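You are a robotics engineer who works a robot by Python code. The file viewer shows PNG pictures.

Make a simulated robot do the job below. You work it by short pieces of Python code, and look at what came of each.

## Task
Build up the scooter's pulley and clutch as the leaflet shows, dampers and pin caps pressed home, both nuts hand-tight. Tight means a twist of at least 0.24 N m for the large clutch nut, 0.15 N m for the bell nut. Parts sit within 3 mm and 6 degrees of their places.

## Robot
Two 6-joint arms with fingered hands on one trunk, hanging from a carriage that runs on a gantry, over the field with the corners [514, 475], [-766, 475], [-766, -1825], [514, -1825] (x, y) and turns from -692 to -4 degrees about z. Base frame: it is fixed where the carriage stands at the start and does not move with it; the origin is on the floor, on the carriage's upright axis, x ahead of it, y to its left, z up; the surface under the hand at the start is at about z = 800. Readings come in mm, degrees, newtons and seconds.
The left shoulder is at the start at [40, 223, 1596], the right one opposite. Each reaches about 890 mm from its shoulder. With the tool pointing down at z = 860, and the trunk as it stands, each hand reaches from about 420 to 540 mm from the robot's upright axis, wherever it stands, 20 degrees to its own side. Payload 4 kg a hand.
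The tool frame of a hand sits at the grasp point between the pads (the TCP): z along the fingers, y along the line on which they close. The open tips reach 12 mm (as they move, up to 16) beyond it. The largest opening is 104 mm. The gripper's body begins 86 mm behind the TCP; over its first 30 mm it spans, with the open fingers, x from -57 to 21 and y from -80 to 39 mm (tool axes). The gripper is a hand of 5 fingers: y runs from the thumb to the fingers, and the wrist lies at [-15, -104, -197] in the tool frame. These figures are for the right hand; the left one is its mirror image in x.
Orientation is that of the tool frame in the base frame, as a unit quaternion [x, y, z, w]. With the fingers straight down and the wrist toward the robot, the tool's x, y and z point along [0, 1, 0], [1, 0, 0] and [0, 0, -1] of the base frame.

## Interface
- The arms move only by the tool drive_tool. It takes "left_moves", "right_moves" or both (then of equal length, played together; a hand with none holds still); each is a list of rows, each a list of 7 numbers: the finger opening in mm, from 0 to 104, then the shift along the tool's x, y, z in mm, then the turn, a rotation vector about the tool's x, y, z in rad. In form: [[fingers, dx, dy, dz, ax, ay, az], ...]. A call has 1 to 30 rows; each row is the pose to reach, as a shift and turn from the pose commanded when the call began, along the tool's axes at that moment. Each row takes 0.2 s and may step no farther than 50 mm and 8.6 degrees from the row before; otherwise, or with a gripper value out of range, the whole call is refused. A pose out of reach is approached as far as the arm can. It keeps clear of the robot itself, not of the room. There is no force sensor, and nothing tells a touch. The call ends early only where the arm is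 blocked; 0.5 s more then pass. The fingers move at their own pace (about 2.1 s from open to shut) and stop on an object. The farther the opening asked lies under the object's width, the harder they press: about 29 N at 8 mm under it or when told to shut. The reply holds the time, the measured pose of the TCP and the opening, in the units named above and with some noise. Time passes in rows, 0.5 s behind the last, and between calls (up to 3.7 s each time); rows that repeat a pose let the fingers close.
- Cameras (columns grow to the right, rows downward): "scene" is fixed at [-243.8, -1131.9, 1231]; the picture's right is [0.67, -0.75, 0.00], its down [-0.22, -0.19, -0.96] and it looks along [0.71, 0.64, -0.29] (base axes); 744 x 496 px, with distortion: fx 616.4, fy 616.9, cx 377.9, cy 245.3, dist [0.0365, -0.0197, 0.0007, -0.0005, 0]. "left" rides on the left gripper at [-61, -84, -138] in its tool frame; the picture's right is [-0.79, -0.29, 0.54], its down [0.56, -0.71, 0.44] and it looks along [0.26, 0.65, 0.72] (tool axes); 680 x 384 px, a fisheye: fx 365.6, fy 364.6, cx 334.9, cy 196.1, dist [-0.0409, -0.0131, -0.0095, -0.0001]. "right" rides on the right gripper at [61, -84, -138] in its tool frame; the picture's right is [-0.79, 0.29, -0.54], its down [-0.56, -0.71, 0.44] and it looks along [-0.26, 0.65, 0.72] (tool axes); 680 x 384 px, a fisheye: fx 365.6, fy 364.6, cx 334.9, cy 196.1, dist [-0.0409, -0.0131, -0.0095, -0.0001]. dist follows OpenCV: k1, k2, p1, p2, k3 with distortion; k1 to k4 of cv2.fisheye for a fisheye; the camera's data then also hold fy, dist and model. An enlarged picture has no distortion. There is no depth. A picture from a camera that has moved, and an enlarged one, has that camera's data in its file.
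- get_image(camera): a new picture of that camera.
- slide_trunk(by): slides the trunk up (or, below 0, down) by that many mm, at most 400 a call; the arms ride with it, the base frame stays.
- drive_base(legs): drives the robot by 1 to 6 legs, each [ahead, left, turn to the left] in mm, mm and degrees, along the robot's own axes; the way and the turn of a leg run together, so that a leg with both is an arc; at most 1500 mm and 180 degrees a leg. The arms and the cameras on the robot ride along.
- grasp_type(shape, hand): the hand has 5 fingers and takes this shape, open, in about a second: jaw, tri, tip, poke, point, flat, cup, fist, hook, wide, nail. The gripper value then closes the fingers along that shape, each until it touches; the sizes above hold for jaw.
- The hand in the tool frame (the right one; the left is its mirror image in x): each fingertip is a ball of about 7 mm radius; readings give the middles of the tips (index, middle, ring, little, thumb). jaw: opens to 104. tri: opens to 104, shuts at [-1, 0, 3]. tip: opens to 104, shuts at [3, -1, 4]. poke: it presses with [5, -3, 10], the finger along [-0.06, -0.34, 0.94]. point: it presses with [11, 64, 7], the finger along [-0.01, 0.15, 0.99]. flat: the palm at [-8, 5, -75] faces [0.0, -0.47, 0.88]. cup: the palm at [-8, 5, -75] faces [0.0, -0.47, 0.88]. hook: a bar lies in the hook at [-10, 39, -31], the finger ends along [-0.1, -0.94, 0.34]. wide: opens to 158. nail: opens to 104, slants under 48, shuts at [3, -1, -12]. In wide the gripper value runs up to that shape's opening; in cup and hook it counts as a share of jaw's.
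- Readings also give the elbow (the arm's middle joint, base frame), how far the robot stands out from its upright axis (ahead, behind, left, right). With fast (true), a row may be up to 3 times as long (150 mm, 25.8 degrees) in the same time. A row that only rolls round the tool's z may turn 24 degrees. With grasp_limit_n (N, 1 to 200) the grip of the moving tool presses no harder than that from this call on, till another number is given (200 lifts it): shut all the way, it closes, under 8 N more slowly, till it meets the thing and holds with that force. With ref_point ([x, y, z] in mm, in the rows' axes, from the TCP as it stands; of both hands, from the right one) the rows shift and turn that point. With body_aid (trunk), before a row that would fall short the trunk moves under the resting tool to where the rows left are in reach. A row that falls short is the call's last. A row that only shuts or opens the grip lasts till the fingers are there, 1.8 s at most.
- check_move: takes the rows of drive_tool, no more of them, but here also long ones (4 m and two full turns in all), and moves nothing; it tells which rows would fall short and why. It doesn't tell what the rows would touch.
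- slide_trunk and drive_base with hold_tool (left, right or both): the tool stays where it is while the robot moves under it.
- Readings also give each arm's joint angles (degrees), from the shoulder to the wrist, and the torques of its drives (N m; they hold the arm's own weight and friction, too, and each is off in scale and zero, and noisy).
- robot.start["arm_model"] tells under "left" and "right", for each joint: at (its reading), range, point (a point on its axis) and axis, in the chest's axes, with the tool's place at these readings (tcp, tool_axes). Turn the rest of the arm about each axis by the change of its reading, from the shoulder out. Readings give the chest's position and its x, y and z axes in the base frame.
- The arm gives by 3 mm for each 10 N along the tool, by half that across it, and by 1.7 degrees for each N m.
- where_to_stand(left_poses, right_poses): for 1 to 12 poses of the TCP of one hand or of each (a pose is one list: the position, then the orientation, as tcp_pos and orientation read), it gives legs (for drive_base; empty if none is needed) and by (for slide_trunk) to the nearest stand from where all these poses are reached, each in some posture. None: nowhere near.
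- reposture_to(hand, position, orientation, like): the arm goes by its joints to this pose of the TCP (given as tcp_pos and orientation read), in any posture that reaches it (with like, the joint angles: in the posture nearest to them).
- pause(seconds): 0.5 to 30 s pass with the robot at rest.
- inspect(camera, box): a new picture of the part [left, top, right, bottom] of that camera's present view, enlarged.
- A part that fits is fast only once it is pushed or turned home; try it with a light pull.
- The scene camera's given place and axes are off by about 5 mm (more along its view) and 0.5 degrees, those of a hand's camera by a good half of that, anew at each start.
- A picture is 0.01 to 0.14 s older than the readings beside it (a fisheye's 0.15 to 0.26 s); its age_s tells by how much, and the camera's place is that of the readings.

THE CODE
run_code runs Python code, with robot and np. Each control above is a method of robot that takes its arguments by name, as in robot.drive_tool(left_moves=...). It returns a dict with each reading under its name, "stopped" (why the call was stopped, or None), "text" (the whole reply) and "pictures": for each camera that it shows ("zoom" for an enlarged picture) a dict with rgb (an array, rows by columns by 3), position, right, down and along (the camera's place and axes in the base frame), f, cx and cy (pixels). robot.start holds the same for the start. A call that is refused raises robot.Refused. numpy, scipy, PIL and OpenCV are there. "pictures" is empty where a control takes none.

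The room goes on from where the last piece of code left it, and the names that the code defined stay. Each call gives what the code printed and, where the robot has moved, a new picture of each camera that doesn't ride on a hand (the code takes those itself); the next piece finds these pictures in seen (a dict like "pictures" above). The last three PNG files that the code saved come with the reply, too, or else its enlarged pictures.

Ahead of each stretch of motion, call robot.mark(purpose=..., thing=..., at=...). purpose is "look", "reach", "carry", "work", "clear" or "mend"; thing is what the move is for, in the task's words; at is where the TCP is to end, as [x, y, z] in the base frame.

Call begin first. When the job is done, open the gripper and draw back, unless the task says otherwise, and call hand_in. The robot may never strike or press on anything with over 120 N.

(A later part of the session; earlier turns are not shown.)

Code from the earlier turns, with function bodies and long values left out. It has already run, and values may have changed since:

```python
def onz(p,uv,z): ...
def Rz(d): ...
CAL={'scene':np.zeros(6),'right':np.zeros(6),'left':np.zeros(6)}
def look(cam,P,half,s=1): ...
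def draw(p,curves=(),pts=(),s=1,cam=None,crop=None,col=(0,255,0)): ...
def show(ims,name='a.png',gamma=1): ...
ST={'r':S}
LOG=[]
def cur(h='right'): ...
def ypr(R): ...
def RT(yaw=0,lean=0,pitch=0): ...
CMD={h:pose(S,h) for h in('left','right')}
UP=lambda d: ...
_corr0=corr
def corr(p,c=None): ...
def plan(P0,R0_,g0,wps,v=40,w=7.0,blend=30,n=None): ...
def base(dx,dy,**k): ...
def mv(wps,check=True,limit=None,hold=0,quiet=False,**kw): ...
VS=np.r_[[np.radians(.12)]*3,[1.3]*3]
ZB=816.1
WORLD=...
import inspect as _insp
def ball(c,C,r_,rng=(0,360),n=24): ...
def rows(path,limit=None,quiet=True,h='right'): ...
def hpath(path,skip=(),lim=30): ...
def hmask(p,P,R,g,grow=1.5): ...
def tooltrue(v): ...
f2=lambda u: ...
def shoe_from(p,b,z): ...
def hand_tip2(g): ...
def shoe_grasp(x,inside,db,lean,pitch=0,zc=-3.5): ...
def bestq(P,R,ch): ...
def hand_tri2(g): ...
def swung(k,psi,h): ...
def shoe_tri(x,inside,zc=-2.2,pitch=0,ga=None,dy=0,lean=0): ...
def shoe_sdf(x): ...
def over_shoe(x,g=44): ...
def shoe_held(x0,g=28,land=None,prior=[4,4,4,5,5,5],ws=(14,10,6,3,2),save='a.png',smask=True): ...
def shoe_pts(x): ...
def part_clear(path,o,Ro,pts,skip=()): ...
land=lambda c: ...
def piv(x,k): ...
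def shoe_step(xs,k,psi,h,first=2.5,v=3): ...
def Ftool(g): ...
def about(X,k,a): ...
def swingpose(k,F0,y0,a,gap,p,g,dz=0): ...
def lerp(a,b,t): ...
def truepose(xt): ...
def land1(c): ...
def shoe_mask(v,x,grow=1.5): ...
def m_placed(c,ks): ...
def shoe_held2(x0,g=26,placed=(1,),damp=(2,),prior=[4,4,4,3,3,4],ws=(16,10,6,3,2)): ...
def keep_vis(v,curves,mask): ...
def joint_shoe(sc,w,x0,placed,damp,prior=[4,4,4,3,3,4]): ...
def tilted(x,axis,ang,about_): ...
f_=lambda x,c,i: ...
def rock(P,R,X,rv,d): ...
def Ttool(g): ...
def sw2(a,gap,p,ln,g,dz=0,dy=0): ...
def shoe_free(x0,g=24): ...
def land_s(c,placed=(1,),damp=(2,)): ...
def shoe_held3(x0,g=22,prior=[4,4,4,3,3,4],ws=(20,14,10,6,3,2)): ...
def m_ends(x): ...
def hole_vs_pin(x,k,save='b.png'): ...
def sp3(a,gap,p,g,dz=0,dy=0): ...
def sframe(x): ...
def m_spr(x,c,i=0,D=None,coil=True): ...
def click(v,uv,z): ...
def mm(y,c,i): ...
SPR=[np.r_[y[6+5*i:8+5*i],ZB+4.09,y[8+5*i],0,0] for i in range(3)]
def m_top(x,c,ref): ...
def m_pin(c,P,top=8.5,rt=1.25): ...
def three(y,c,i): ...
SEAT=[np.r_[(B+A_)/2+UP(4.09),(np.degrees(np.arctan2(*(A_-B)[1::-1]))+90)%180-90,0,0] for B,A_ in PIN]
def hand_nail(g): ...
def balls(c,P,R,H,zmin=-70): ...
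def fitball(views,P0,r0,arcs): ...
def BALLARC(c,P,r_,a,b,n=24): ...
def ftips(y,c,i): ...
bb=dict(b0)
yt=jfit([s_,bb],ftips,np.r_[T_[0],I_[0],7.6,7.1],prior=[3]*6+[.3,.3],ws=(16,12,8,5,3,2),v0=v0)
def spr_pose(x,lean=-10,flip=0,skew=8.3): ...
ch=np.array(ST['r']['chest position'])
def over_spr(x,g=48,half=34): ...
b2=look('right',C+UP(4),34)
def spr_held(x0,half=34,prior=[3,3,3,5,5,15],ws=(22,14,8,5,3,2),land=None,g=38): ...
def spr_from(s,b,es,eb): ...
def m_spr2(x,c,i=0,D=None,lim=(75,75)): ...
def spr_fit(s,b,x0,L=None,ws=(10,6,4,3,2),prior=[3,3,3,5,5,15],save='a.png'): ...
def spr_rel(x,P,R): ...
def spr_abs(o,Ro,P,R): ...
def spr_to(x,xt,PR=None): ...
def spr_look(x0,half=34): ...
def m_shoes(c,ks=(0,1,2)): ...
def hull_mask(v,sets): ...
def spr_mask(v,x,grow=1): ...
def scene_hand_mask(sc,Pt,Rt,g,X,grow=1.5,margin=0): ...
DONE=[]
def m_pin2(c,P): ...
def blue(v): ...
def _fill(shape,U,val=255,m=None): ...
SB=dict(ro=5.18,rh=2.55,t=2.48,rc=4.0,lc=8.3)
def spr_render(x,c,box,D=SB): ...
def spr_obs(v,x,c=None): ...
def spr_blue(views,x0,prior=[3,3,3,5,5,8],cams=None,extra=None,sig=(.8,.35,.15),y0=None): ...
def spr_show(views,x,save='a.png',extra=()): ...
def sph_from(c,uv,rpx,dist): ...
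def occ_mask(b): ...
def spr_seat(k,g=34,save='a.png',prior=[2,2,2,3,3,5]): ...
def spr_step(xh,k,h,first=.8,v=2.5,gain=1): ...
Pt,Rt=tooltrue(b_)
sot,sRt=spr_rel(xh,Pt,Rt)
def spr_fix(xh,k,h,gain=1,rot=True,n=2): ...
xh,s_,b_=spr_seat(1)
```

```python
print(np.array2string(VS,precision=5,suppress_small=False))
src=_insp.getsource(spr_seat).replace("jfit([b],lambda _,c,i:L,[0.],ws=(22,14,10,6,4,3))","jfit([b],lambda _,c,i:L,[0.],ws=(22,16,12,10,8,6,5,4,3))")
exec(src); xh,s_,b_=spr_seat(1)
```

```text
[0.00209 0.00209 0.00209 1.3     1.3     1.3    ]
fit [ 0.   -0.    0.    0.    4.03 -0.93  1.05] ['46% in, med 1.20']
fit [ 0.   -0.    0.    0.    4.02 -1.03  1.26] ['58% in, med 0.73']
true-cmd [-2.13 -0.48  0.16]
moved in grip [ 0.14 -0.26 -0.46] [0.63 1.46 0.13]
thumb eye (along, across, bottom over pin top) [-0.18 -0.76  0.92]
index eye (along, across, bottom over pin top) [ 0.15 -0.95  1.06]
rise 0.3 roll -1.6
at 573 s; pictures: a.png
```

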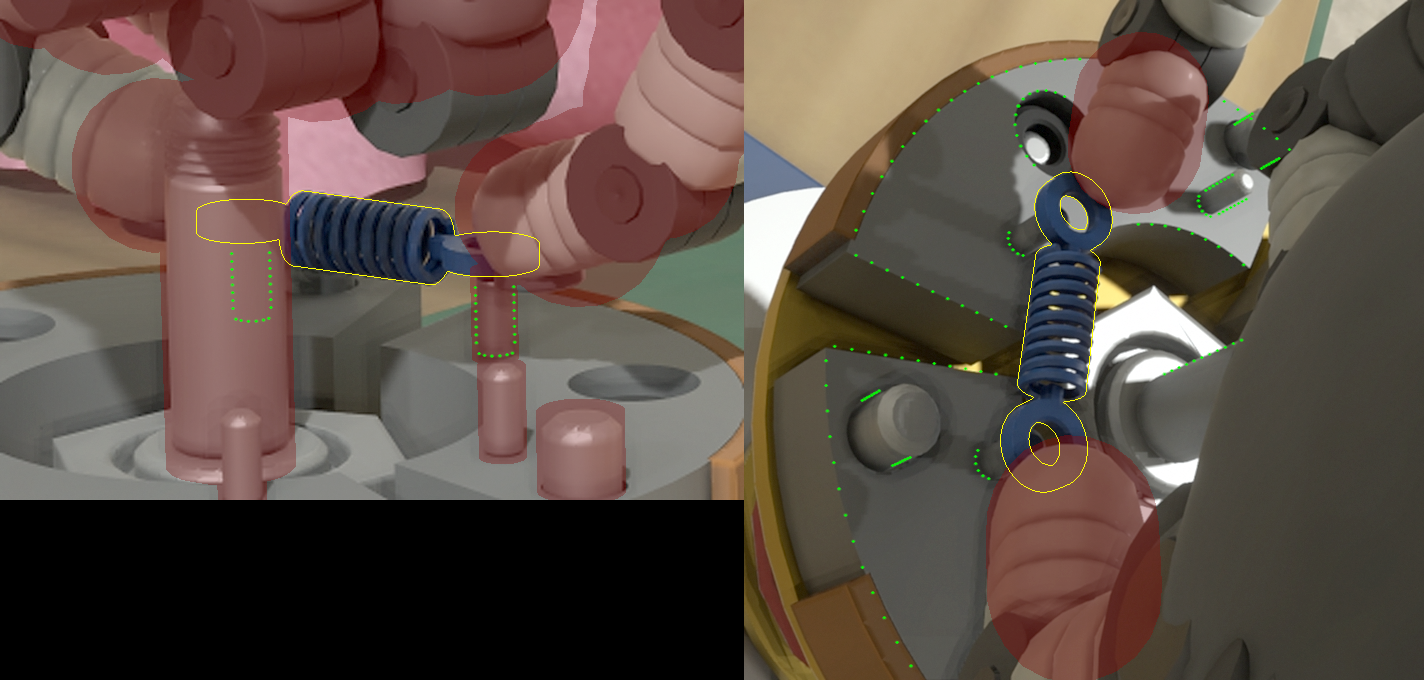

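```python
VS[:3]=.009; VS[3:]=2.0
xh,s_,b_=spr_seat(1); print(np.degrees(b_['vp'][:3]))
```

```text
fit [ 0.   -0.01  0.01  0.01  2.81 -1.6   0.67] ['77% in, med 0.28']
fit [ 0.   -0.01  0.01  0.01  2.99 -1.91  0.62] ['79% in, med 0.35']
true-cmd [-1.66  0.04  0.63]
moved in grip [-0.1   0.09  0.1 ] [ 0.22  1.59 -0.06]
thumb eye (along, across, bottom over pin top) [-0.19 -0.41  0.7 ]
index eye (along, across, bottom over pin top) [ 0.13 -0.8   1.11]
rise 0.8 roll -1.7
[-0.4   0.52  0.59]
at 573 s; pictures: a.png
```

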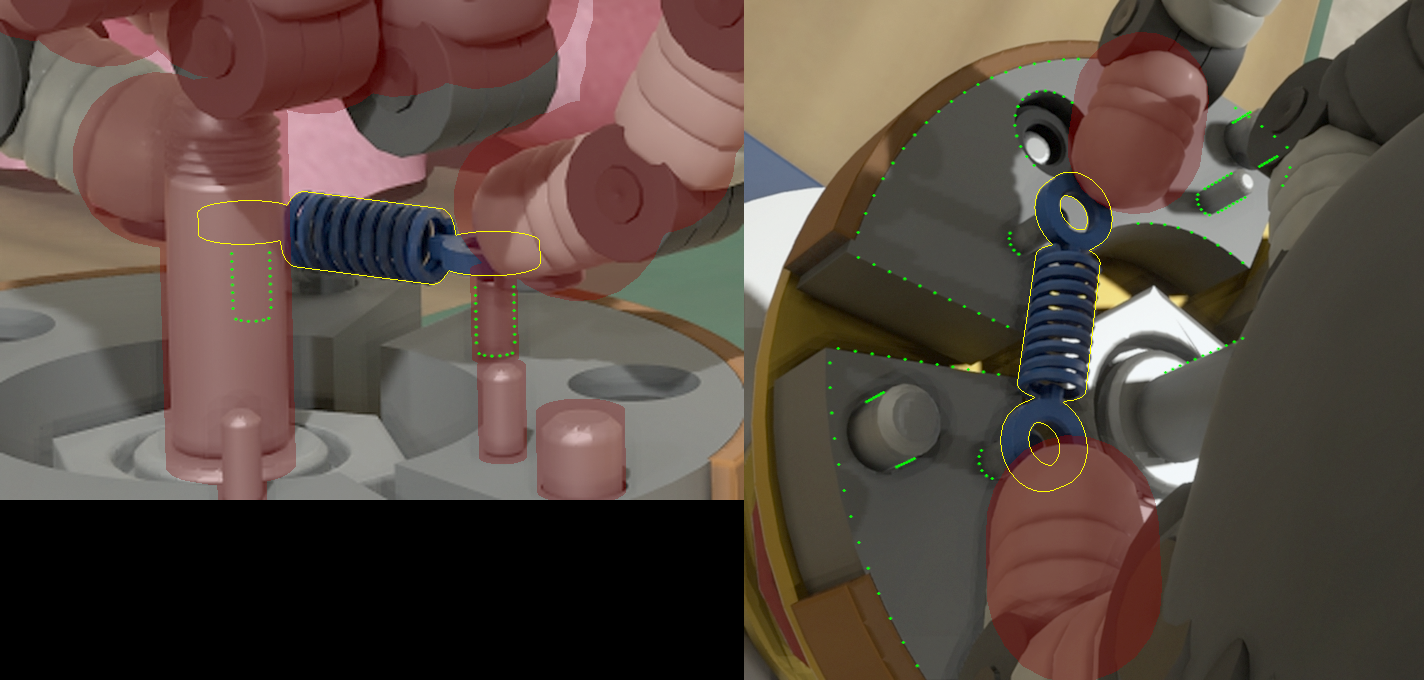

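```python
Pc,Rc=CMD['right']; dd=Rz(SEAT[1][3])@np.array([0,.55,0])
r=rows([(Pc+dd+UP(-.2),Rc,0),(Pc+dd+UP(-1),Rc,0),(Pc+dd+UP(-1.9),Rc,0),(Pc+dd+UP(-2.7),Rc,0)],quiet=False); print(r['right_joint torques'],LOG[-2]['right_joint torques'])
xh,s_,b_=spr_seat(1); show([s_,b_],'b.png',.6)
```

```text
t=574.2  [ 441.  -430.   947.3] ypr [-87.91  -2.2   -1.33] | -cmd [ 0.94 -1.98  0.65] [-0.   -0.08 -0.09] w 31.6 q [ -3  -7   0  94 -46 -91  86] cz 1472.3
[8.3, 0.0, 0.01, 7.15, -1.45, 0.05, -0.09] [8.66, -1.17, -0.44, 7.63, -1.69, 0.1, -0.15]
fit [ 0.   -0.    0.   -0.    1.56  0.81  0.39] ['74% in, med 0.28']
fit [ 0.   -0.    0.   -0.    1.55  0.91  0.45] ['77% in, med 0.27']
true-cmd [-1.74 -0.02  1.19]
moved in grip [-0.06 -0.26 -0.07] [-0.53  2.62 -0.64]
thumb eye (along, across, bottom over pin top) [-0.55 -0.15 -1.54]
index eye (along, across, bottom over pin top) [-0.24  0.18 -0.64]
rise 1.7 roll -0.9
at 574 s; pictures: scene, a.png, b.png
```

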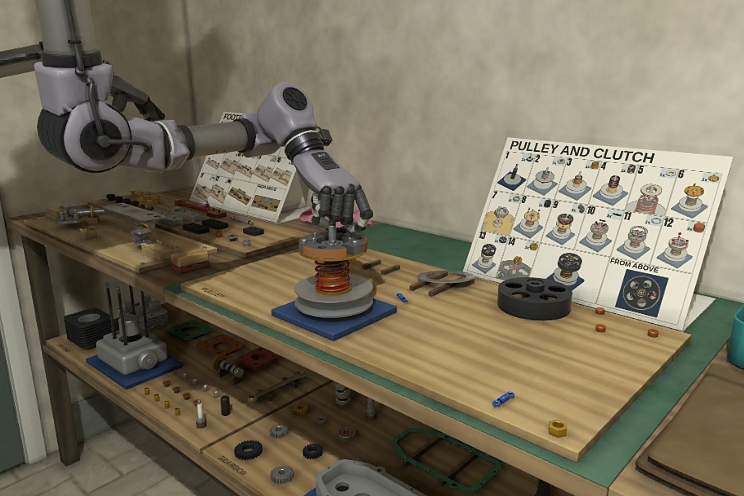

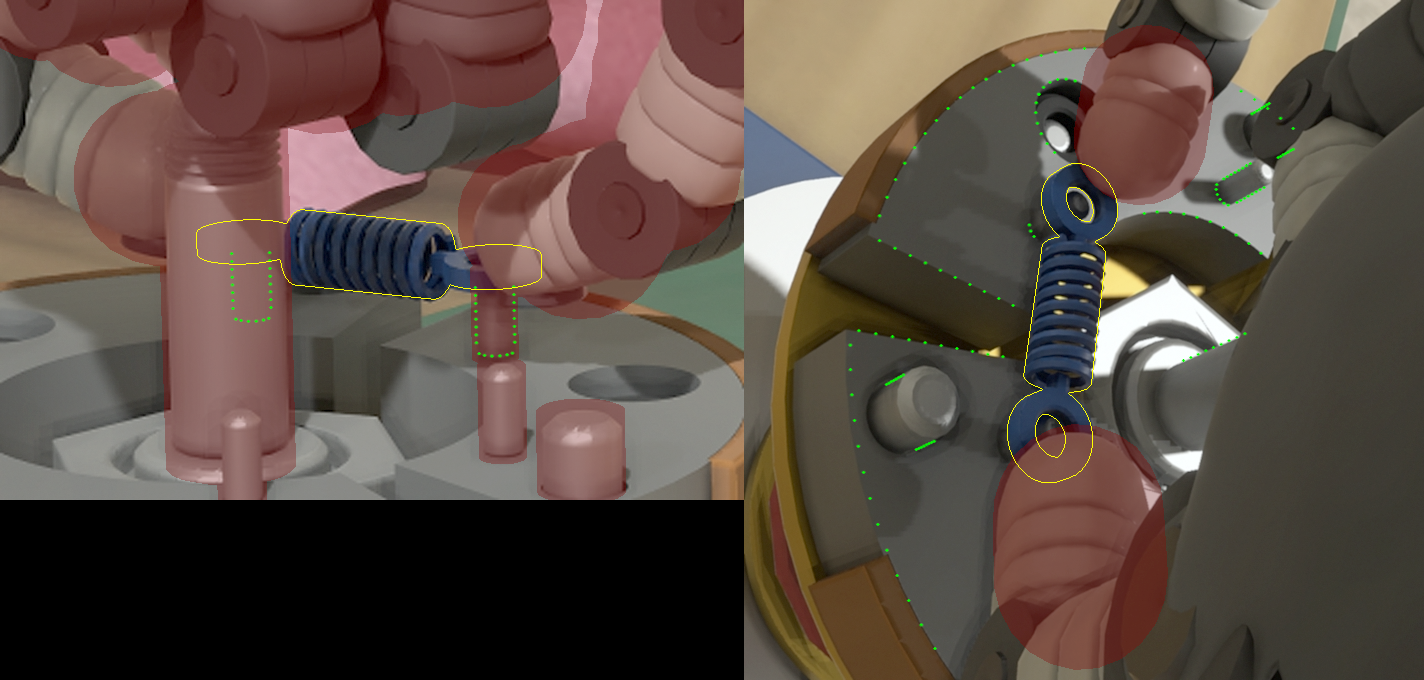

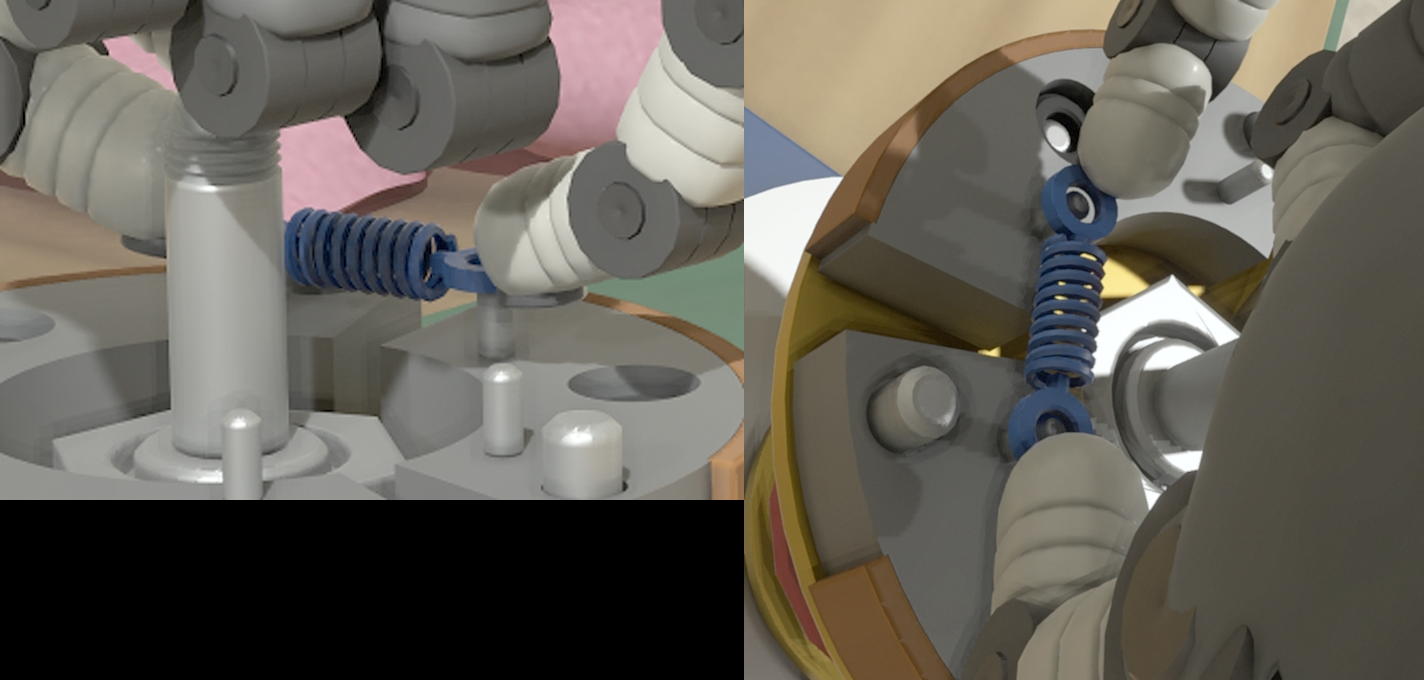

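```python
Pt,Rt=tooltrue(b_); print(hpath([(Pt,Rt,32)],lim=9),hpath([(Pt+UP(-2.3),Rt,32)],lim=9))
Pc,Rc=CMD['right']; dd=Rz(SEAT[1][3])@np.array([.35,0,0])
r=rows([(Pc+dd+UP(-.6),Rc,0),(Pc+dd+UP(-1.5),Rc,0),(Pc+dd+UP(-2.3),Rc,0)],quiet=False); print(r['right_joint torques'])
xh,s_,b_=spr_seat(1); show([s_,b_],'b.png',.6)
```

```text
{'spindle': 0.0, 's1': 2.3, 's2': 2.9} {'spindle': -0.9, 'plate': 8.2, 'pins': 8.2, 's1': 0.7, 's2': 1.5}
t=575.0  [ 439.  -427.4  944.9] ypr [-87.92  -2.2   -1.11] | -cmd [-1.15  0.96  0.55] [ 0.23 -0.07 -0.09] w 31.5 q [ -3  -7   0  93 -46 -90  86] cz 1472.3
[8.46, 0.18, -0.22, 7.1, -1.57, 0.03, -0.04]
fit [ 0.    0.    0.   -0.    1.26 -0.41  0.36] ['75% in, med 0.32']
fit [ 0.    0.    0.   -0.    1.16 -0.48  0.36] ['75% in, med 0.32']
true-cmd [-1.88  0.17  1.61]
moved in grip [-0.03 -0.21  0.03] [ 1.26  3.81 -0.03]
thumb eye (along, across, bottom over pin top) [-0.4  -0.01 -3.12]
index eye (along, across, bottom over pin top) [-0.07 -0.04 -2.98]
rise 0.3 roll 0.7
at 575 s; pictures: scene, a.png, b.png
```

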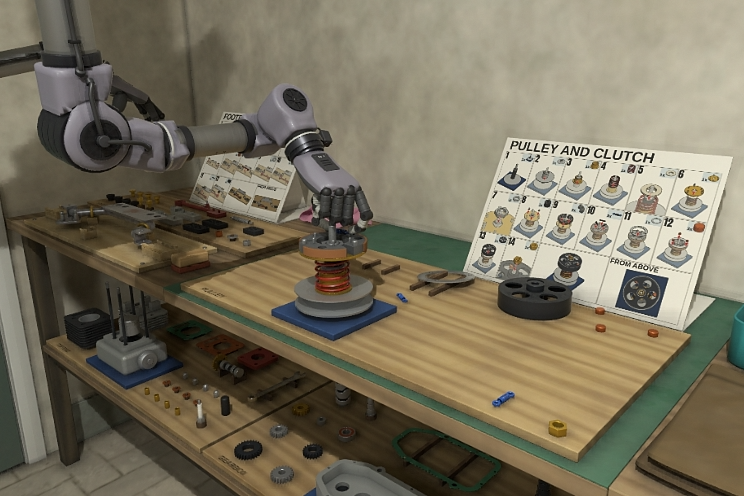

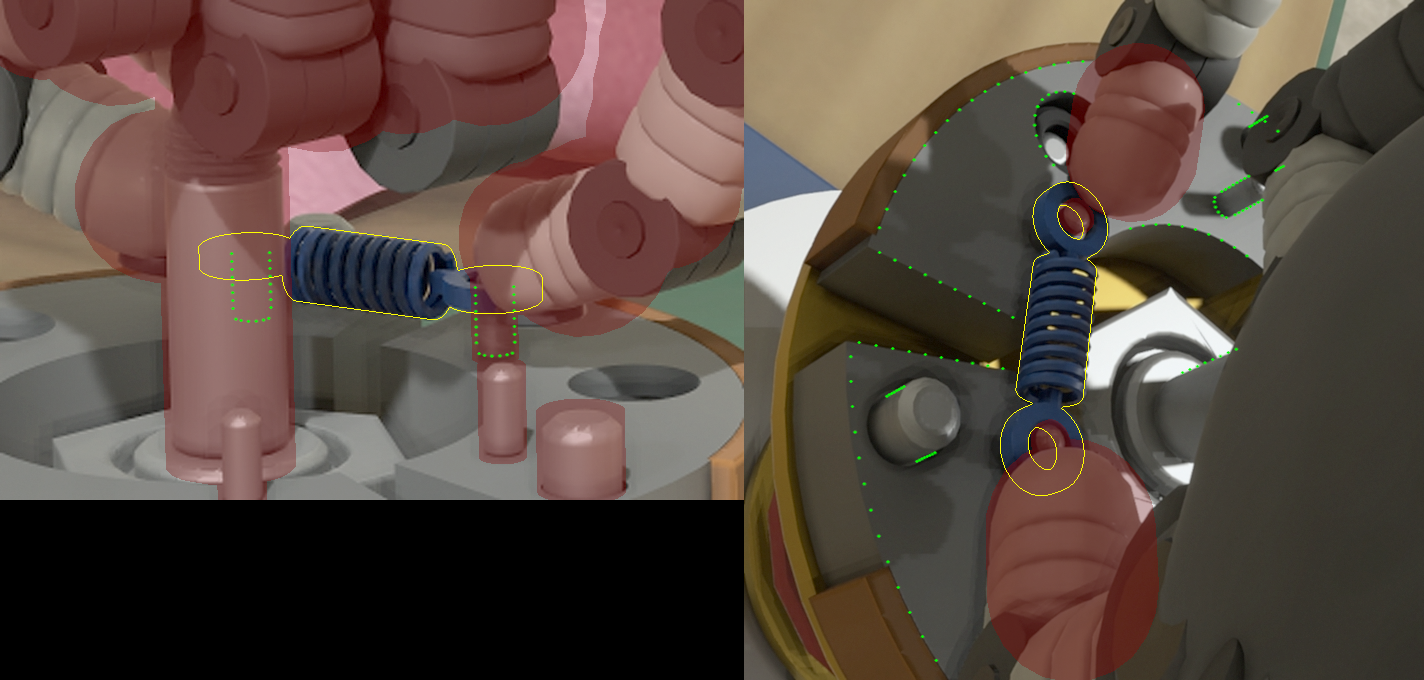

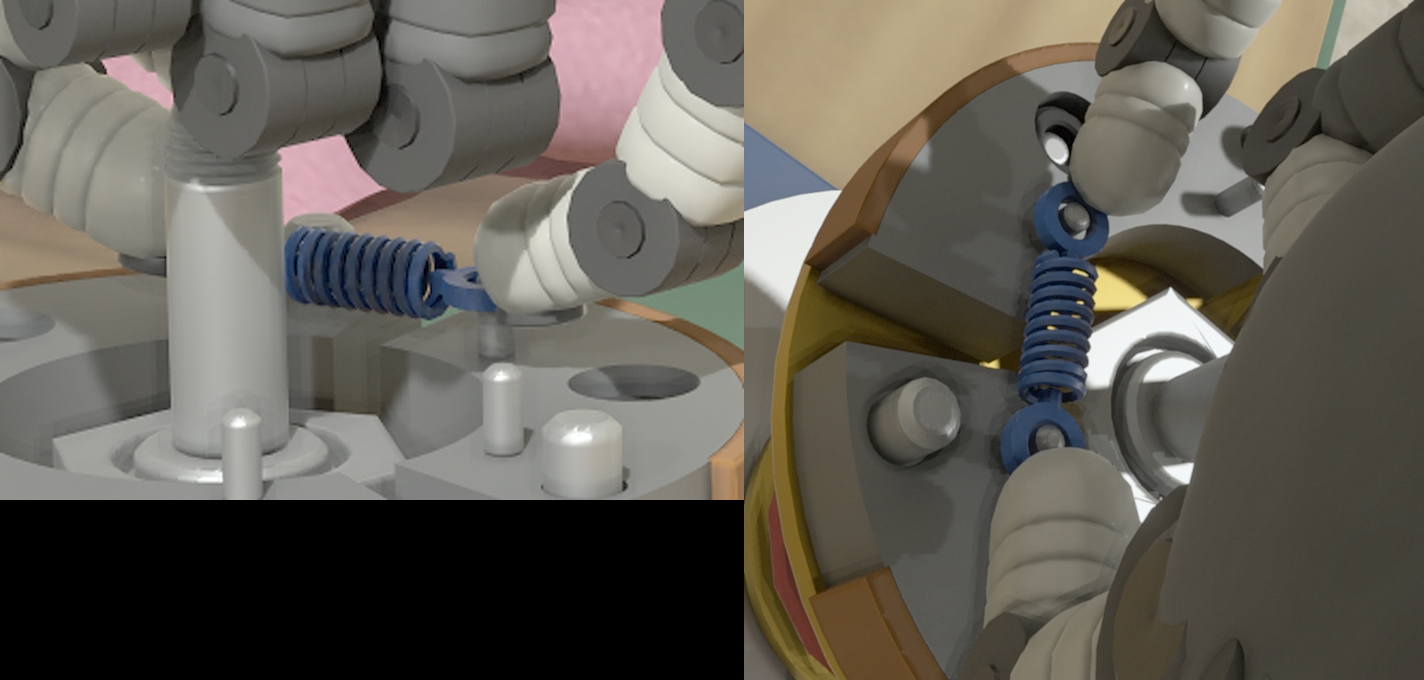

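```python
def spr_release(k,lean=-6,up=14):
    Pc,Rc=CMD['right']; C,Rs=sframe(SEAT[k]); X=Pc+Rc@sot; ax_=Rs[:,0]*lean
    P1,R1=rock(Pc,Rc,X,ax_*.5,[0,0,0]); P2,R2=rock(Pc,Rc,X,ax_,[0,0,0])
    robot.mark(purpose='clear',thing='blue spring',at=[float(v) for v in P2+UP(up)])
    r=rows([(P1,R1,47),(P2,R2,47),(P2,R2,47),(P2+UP(1),R2,47),(P2+UP(5),R2,47),(P2+UP(up-2),R2,47),(P2+UP(up),R2,47)],quiet=False); print(r['right_fingertips'])
    s=look('scene',C,26); b=look('right',C,40); show([draw(s,m_spr(SEAT[k],corr(s))),b['rgb']],'a.png',.7); return s,b
s_,b_=spr_release(1)
```

```text
t=576.6  [ 440.4 -428.9  958.1] ypr [-87.66  -7.96  -2.25] | -cmd [ 0.97 -0.36 -1.02] [ 0.36 -0.17 -0.03] w 48.8 q [  0  -8   0  91 -47 -96  82] cz 1472.3
[[8.5, 29.4, -11.3], [-10.6, -3.8, -46.6], [-26.1, -7.2, -56.5], [-42.0, -10.7, -62.5], [0.0, -31.8, -12.8]]
at 577 s; pictures: scene, a.png
```

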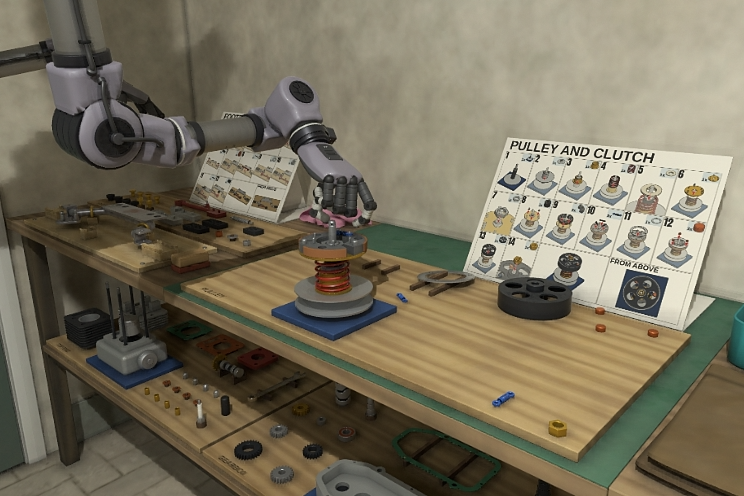

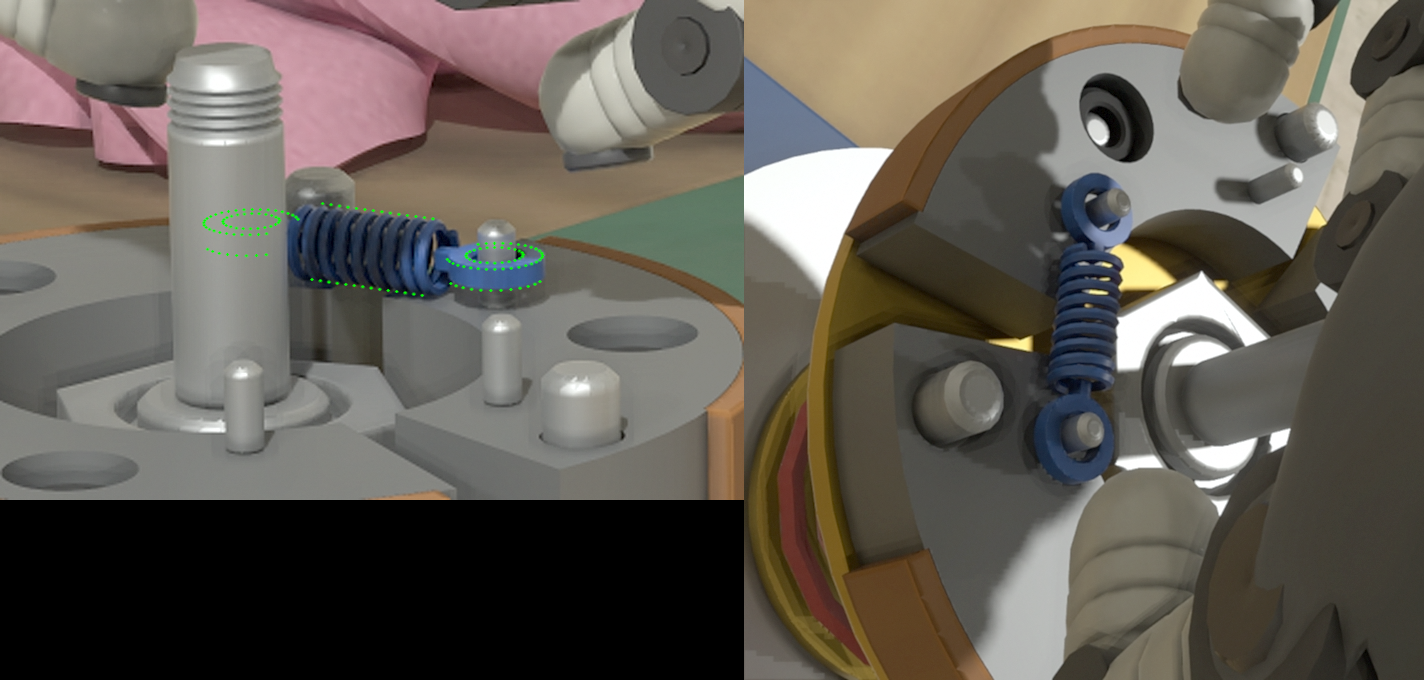

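```python
DONE.append(SEAT[1].copy())
def spr_sdf(x):
    C,R=sframe(x)
    def f(X):
        d=(X-C)@R; return np.linalg.norm(np.c_[np.maximum(abs(d[:,0])-15,0),d[:,1],d[:,2]],axis=1)-4.8
    return f
WORLD['b1']=spr_sdf(SEAT[1])
s_=look('scene',np.array([600,-450,822.]),75); show(s_,'a.png')
x=SPR[0]
for fl in(0,1):
    for ln in(-8,0,6,12):
        P,R=spr_pose(x,ln,fl); print(fl,ln,ypr(R),hpath([(P+UP(h),R,48) for h in(0,20,40)],skip=('board','mat'),lim=45),bestq(P,R,ch)[0],bestq(P+UP(40),R,ch)[0])
```

```text
0 -8 [50.87 -7.92 -1.15] {'base': 13.7, 'sheaves': 35.4, 'spring': 14.2, 'thread': 29.1, 'spindle': 38.1, 'plate': -10.1, 'cnut': 24.4, 'dp0': 43.2, 'pins': -5.8, 'dp1': 15.8, 's1': -12.3, 's0': 11.9, 'b1': 34.1} 38 46
0 0 [50.79  0.    0.  ] {'base': 13.9, 'sheaves': 44.5, 'spring': 29.2, 'thread': 41.5, 'plate': 5.8, 'cnut': 36.9, 'pins': 9.6, 'dp1': 20.0, 's1': 0.0, 's0': 28.5, 'b1': 39.6} 26 44
0 6 [50.84  5.94  0.86] {'base': 14.2, 'spring': 41.7, 'plate': 18.4, 'pins': 22.6, 'dp1': 27.8, 's1': 11.8, 's0': 42.3} -99 36
0 12 [50.97 11.88  1.72] {'base': 14.6, 'plate': 31.3, 'pins': 36.6, 'dp1': 38.1, 's1': 24.7} -99 22
1 -8 [-129.13   -7.92   -1.15] {'base': 16.5, 'sheaves': 10.7, 'spring': 44.7, 'plate': 21.5, 'dp1': 31.8, 's1': 20.8, 'b1': 39.7} -99 -99
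1 0 [-129.21    0.      0.  ] {'base': 15.6, 'sheaves': 5.8, 'spring': 34.3, 'plate': 11.6, 'pins': 43.9, 'dp1': 21.7, 's1': 9.8, 's2': 35.1, 'b1': 29.7} -99 7
1 6 [-129.16    5.94    0.86] {'base': 11.2, 'sheaves': -0.6, 'spring': 26.7, 'thread': 42.7, 'plate': 3.0, 'cnut': 38.0, 'pins': 34.5, 'dp1': 15.2, 's1': 2.2, 's2': 26.0, 'b1': 24.3} -99 18
1 12 [-129.03   11.88    1.72] {'base': 6.8, 'sheaves': -7.0, 'spring': 19.8, 'thread': 35.8, 'spindle': 44.8, 'plate': -3.8, 'cnut': 31.4, 'pins': 25.8, 'dp1': 10.4, 's1': -2.7, 's2': 17.3, 'b1': 21.8} -2 22
at 577 s; pictures: a.png
```

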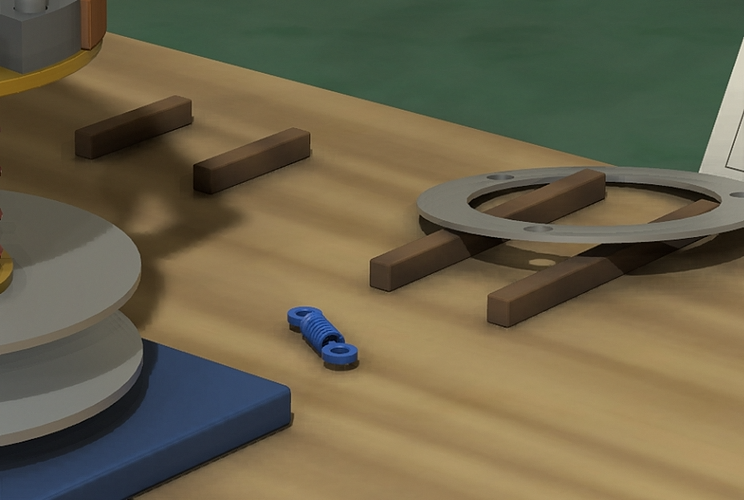

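```python
for bx,by in((63,-135),(85,-135),(100,-135),(85,-160),(110,-160),(63,-180)):
    c_=np.array([bx,by,1471.7]); f=lambda x,ln,h:bestq(spr_pose(x,ln)[0]+UP(h),spr_pose(x,ln)[1],c_)[0]
    print(bx,by,'s1',f(SPR[0],10,0),'s3',f(SPR[2],-12,0),f(SPR[2],-12,60),'seat0',f(SEAT[0],8,0),f(SEAT[0],8,40),'seat2',f(SEAT[2],-6,0),f(SEAT[2],-6,40))
cs=corr(s_)
for uv in((382,290),(605,198),(500,327),(205,193),(310,155),(88,159),(192,122)): print(uv,onz(cs,uv,ZB))
```

```text
63 -135 s1 5 s3 3 6 seat0 28 21 seat2 23 16
85 -135 s1 28 s3 1 3 seat0 26 19 seat2 21 14
100 -135 s1 34 s3 0 1 seat0 25 17 seat2 20 13
85 -160 s1 33 s3 1 5 seat0 26 18 seat2 20 13
110 -160 s1 40 s3 -1 1 seat0 23 16 seat2 18 11
63 -180 s1 27 s3 3 9 seat0 22 20 seat2 22 15
(382, 290) [ 588.84 -463.3   816.1 ]
(605, 198) [ 698.8  -465.96  816.1 ]
(500, 327) [ 588.19 -507.85  816.1 ]
(205, 193) [ 618.57 -366.72  816.1 ]
(310, 155) [ 669.17 -368.29  816.1 ]
(88, 159) [ 618.17 -315.83  816.1 ]
(192, 122) [ 669.11 -316.39  816.1 ]
at 577 s; pictures: none, as the robot has not moved
```

```python
def box_sdf(c,h): return lambda X:np.linalg.norm(np.maximum(abs(X-c)-h,0),axis=1)
WORLD['stick1']=box_sdf(np.array([644,-461.5,821.]),np.array([56,4,5.])); WORLD['stick2']=box_sdf(np.array([644,-505,821.]),np.array([56,4,5.]))
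WORLD['stick3']=box_sdf(np.array([644,-364,821.]),np.array([26,4,5.])); WORLD['stick4']=box_sdf(np.array([644,-313,821.]),np.array([26,4,5.]))
WORLD['ring']=box_sdf(np.array([672,-485,827.]),np.array([54,54,6.]))
c_=np.array([85,-160,1471.7]); print([(ln,bestq(*spr_pose(SPR[2],ln),c_)) for ln in(-6,-3,0,4)])
b0_=np.array(ST['r']['robot x, y, heading'][:2]); d=np.r_[np.array([85,-160])-b0_,0]; Pc,Rc=CMD['right']
print(hpath([(Pc+d*t,Rc,47) for t in np.linspace(0,1,12)]))
Pg,Rg=spr_pose(SPR[0],10); print(Pg,hpath([(Pg+UP(h),Rg,49) for h in(0,10,20)],skip=('board','mat')))
wps=[(np.array([520,-500,968.]),RT(-30,-2,0),49),(Pg+[12,-4,80],RT(35,9,1),49),(Pg+UP(25),Rg,49,18),(Pg+UP(7),Rg,49,6)]
path=plan(Pc+d,Rc,47,wps); print(len(path),hpath(path,skip=('board','mat')))
```

```text
[(-6, (4, array([-17.57,  39.7 ,   0.  ,  63.07,  52.33, -14.8 , -13.06]))), (-3, (6, array([-16.76,  41.38,   0.  ,  62.19,  64.52, -16.85, -22.04]))), (0, (9, array([-15.52,  42.89,   0.  ,  60.29,  76.01, -19.34, -30.74]))), (4, (13, array([-13.05,  44.44,   0.  ,  56.07,  89.37, -23.63, -41.4 ])))]
{'thread': 27.4, 'spindle': 12.0, 'plate': 13.0, 'cnut': 25.4, 'pins': 12.9, 'dp1': 20.7, 'dp2': 23.3, 's1': 9.1, 's2': 9.0, 'b1': 8.9}
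[ 542.82 -480.46  809.26] {'base': 14.5, 'plate': 27.0, 's1': 20.3, 'stick1': 14.7, 'stick2': 11.8, 'ring': 18.8}
26 {'base': 15.8, 'spindle': 28.6, 'plate': 25.1, 'dp1': 22.2, 's1': 16.7, 'b1': 16.6, 'stick1': 20.1, 'stick2': 18.8, 'ring': 22.8}
at 577 s; pictures: none, as the robot has not moved
```

```python
robot.mark(purpose='reach',thing='second blue spring',at=[float(v) for v in Pg])
base(d[0],d[1])
r=mv(wps,hold=1,limit=20); print(r['right_fingertips'])
def over_spr(x,g=48,half=36):
    s=look('scene',x[:3]+UP(6),26); b=look('right',x[:3]+UP(4),half); b['vp']=np.zeros(6); b['mask']=hmask(b,*cur(),g,2); base_={k:b[k] for k in b if k not in('rgb','sm','mask','vp')}
    cams=lambda y,i:_corr0(base_,CAL['right']+np.r_[0,0,0,y[6:9]])
    y=spr_blue([b],x,prior=[1e-3]*6+[1.5]*3,cams=cams,y0=np.zeros(3),sig=(2,1,.5,.2)); b['vp']=np.r_[0,0,0,y[6:]]; Pt,Rt=tooltrue(b); print('vp',y[6:],'true-cmd',Pt-CMD['right'][0])
    TT=np.array(ST['r']['right_fingertips'])[[0,4]]@Rt.T+Pt; C,R=sframe(x); print('tips in spring frame',(TT-C)@R)
    b.pop('mask'); spr_show([s,b],x,extra=[[BALLARC(corr(v),TT[0],7.1,0,360,50),BALLARC(corr(v),TT[1],7.6,0,360,50)] for v in(s,b)]); return Pt,Rt,s,b
Pt,Rt,s_,b_=over_spr(SPR[0])
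```

```text
base [ 64.5 -93.4  -0.1] -> [  85.1 -156.5   -0.4]
t=577.9  [ 460.5 -495.5  958.7] ypr [-87.64  -7.97  -2.48] | -cmd [0. 0. 0.] [ 0.07 -0.09 -0.01] w 48.8 q [  1  -8   0  91 -48 -96  82] cz 1471.8
t=584.1  [ 542.7 -479.6  816.6] ypr [50.94 10.06  1.14] | -cmd [-0.12  0.86  0.34] [ 0.34 -0.06  0.02] w 48.8 q [ 18  17   0  53  56 -67 -72] cz 1471.8
[[8.5, 29.4, -11.3], [-10.6, -3.8, -46.6], [-26.1, -7.2, -56.5], [-42.0, -10.7, -62.5], [0.0, -31.8, -12.8]]
vp [ 1.64 -1.37  0.54] true-cmd [-1.34 -0.51  0.69]
tips in spring frame [[ 28.83   1.03   8.76]
 [-32.96   1.36  10.04]]
at 584 s; pictures: scene, a.png
```

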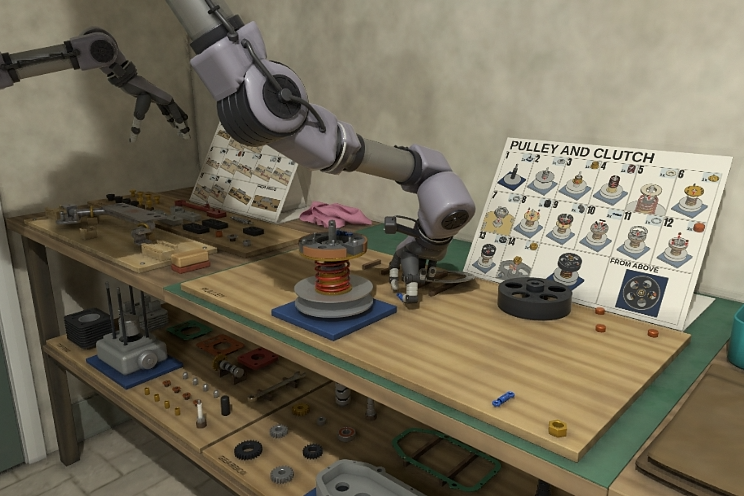

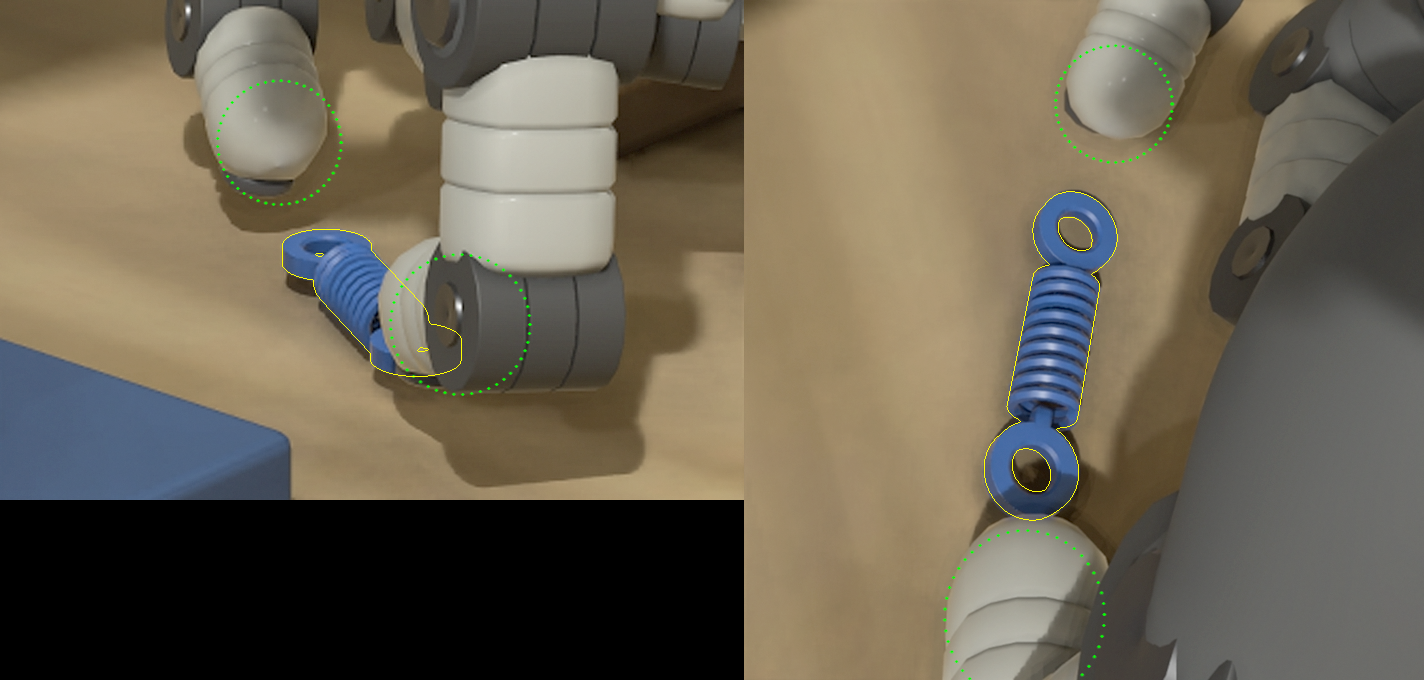

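```python
def spr_pick(x,dd,dz,lim=5):
    Pc,Rc=CMD['right']; C,Rs=sframe(x); dd=Rs@np.r_[dd,0]
    r=rows([(Pc+dd*.6+UP(-dz*.25),Rc,49),(Pc+dd+UP(-dz*.55),Rc,49),(Pc+dd+UP(-dz*.82),Rc,49),(Pc+dd+UP(-dz),Rc,49)],quiet=False); print(r['right_joint torques'],LOG[-2]['right_joint torques'])
    s1=look('scene',C+UP(4),26); b1=look('right',C+UP(4),34); show([draw(s1,m_spr(x,corr(s1))),b1['rgb']],'a.png',.7)
spr_pick(SPR[0],[-.5,-1.4],8.2)
```

```text
t=585.2  [ 544.2 -480.7  810.3] ypr [50.88 10.04  0.89] | -cmd [0.44 0.91 2.24] [ 0.51 -0.23 -0.04] w 48.0 q [ 20  16   0  48  56 -66 -75] cz 1471.9
[13.38, 6.43, -0.26, 6.52, -0.27, 0.49, -0.21] [13.48, 5.62, -0.04, 6.77, -0.12, -0.09, -0.12]
at 585 s; pictures: scene, a.png
```

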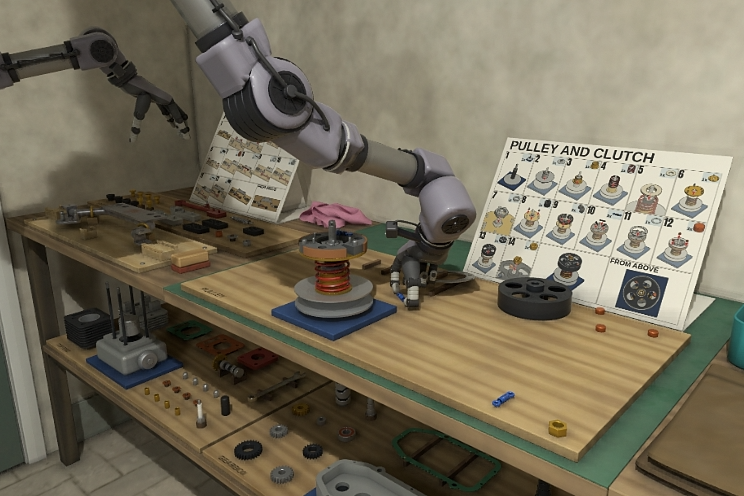

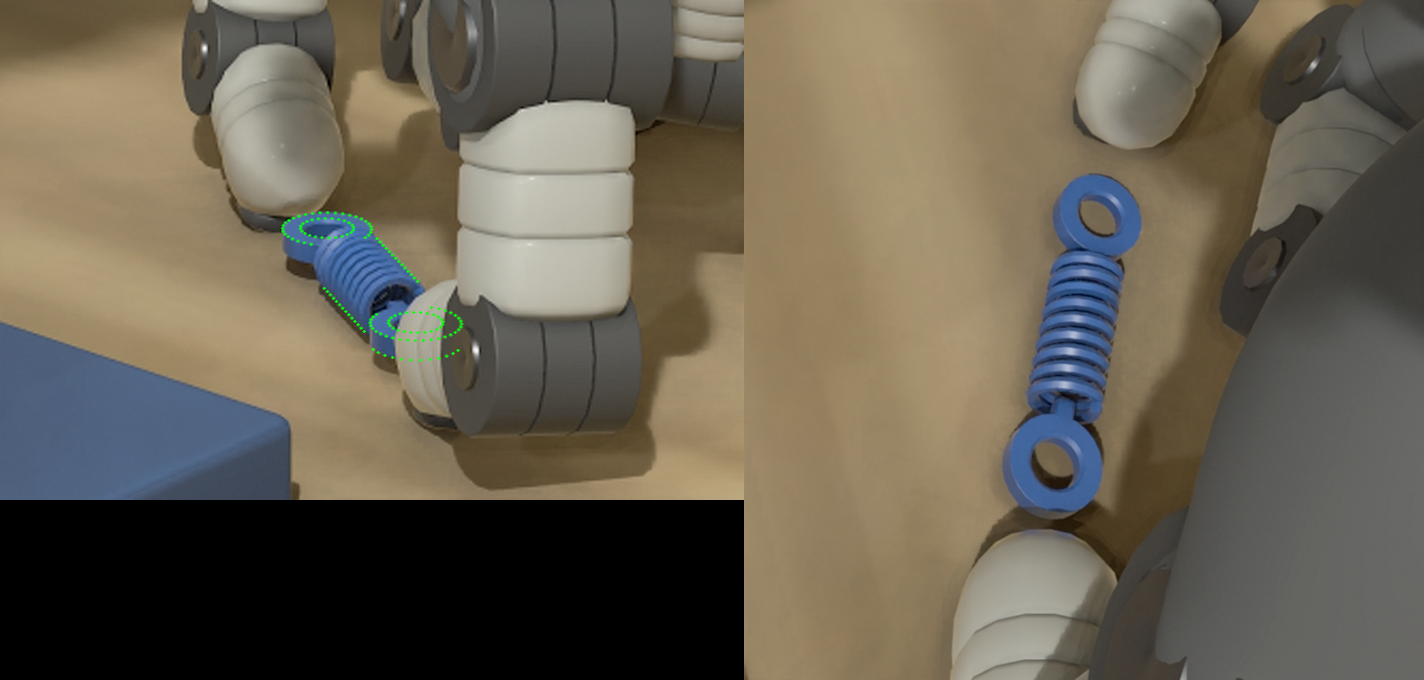

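```python
Pc,Rc=CMD['right']; r=rows([(Pc+UP(-.6),Rc,0)]*2,limit=5,quiet=False); print(r['right_fingertips'],r['right_joint torques'])
b1=look('right',SPR[0][:3]+UP(4),34); Pc,Rc=CMD['right']
robot.mark(purpose='carry',thing='second blue spring',at=[float(v) for v in spr_pose(SEAT[0],5)[0]])
if r['right_grip_width']>28:
    r=rows([(Pc+UP(h),Rc,0) for h in(3,9,17,24,25)],quiet=False); print(r['right_fingertips'])
X=SPR[0][:3]+UP(21); s_=look('scene',X,26); b_=look('right',X,34); b_['vp']=np.zeros(6); show([b1,b_],'b.png',.7); show(s_,'a.png',.7)
```

```text
t=586.1  [ 544.5 -480.1  808.6] ypr [50.79  9.96  1.11] | -cmd [0.74 1.51 1.14] [ 0.29 -0.16 -0.13] w 36.2 q [ 20  16   0  48  56 -66 -75] cz 1471.8
[[7.7, 23.6, -12.4], [-10.6, -3.8, -46.6], [-26.1, -7.2, -56.5], [-42.0, -10.7, -62.5], [0.2, -25.4, -13.0]] [12.8, 6.08, -0.17, 5.46, -0.22, -0.03, -0.12]
t=587.6  [ 542.1 -481.2  833.4] ypr [50.79 10.07  1.15] | -cmd [-1.66  0.41  0.94] [ 0.33 -0.05 -0.12] w 13.8 q [ 16  17   0  59  55 -69 -68] cz 1471.8
[[7.4, 9.1, -11.5], [-10.6, -3.8, -46.6], [-26.3, -7.3, -55.1], [-42.0, -10.7, -62.5], [1.9, -15.6, -13.5]]
at 588 s; pictures: scene, b.png, a.png
```

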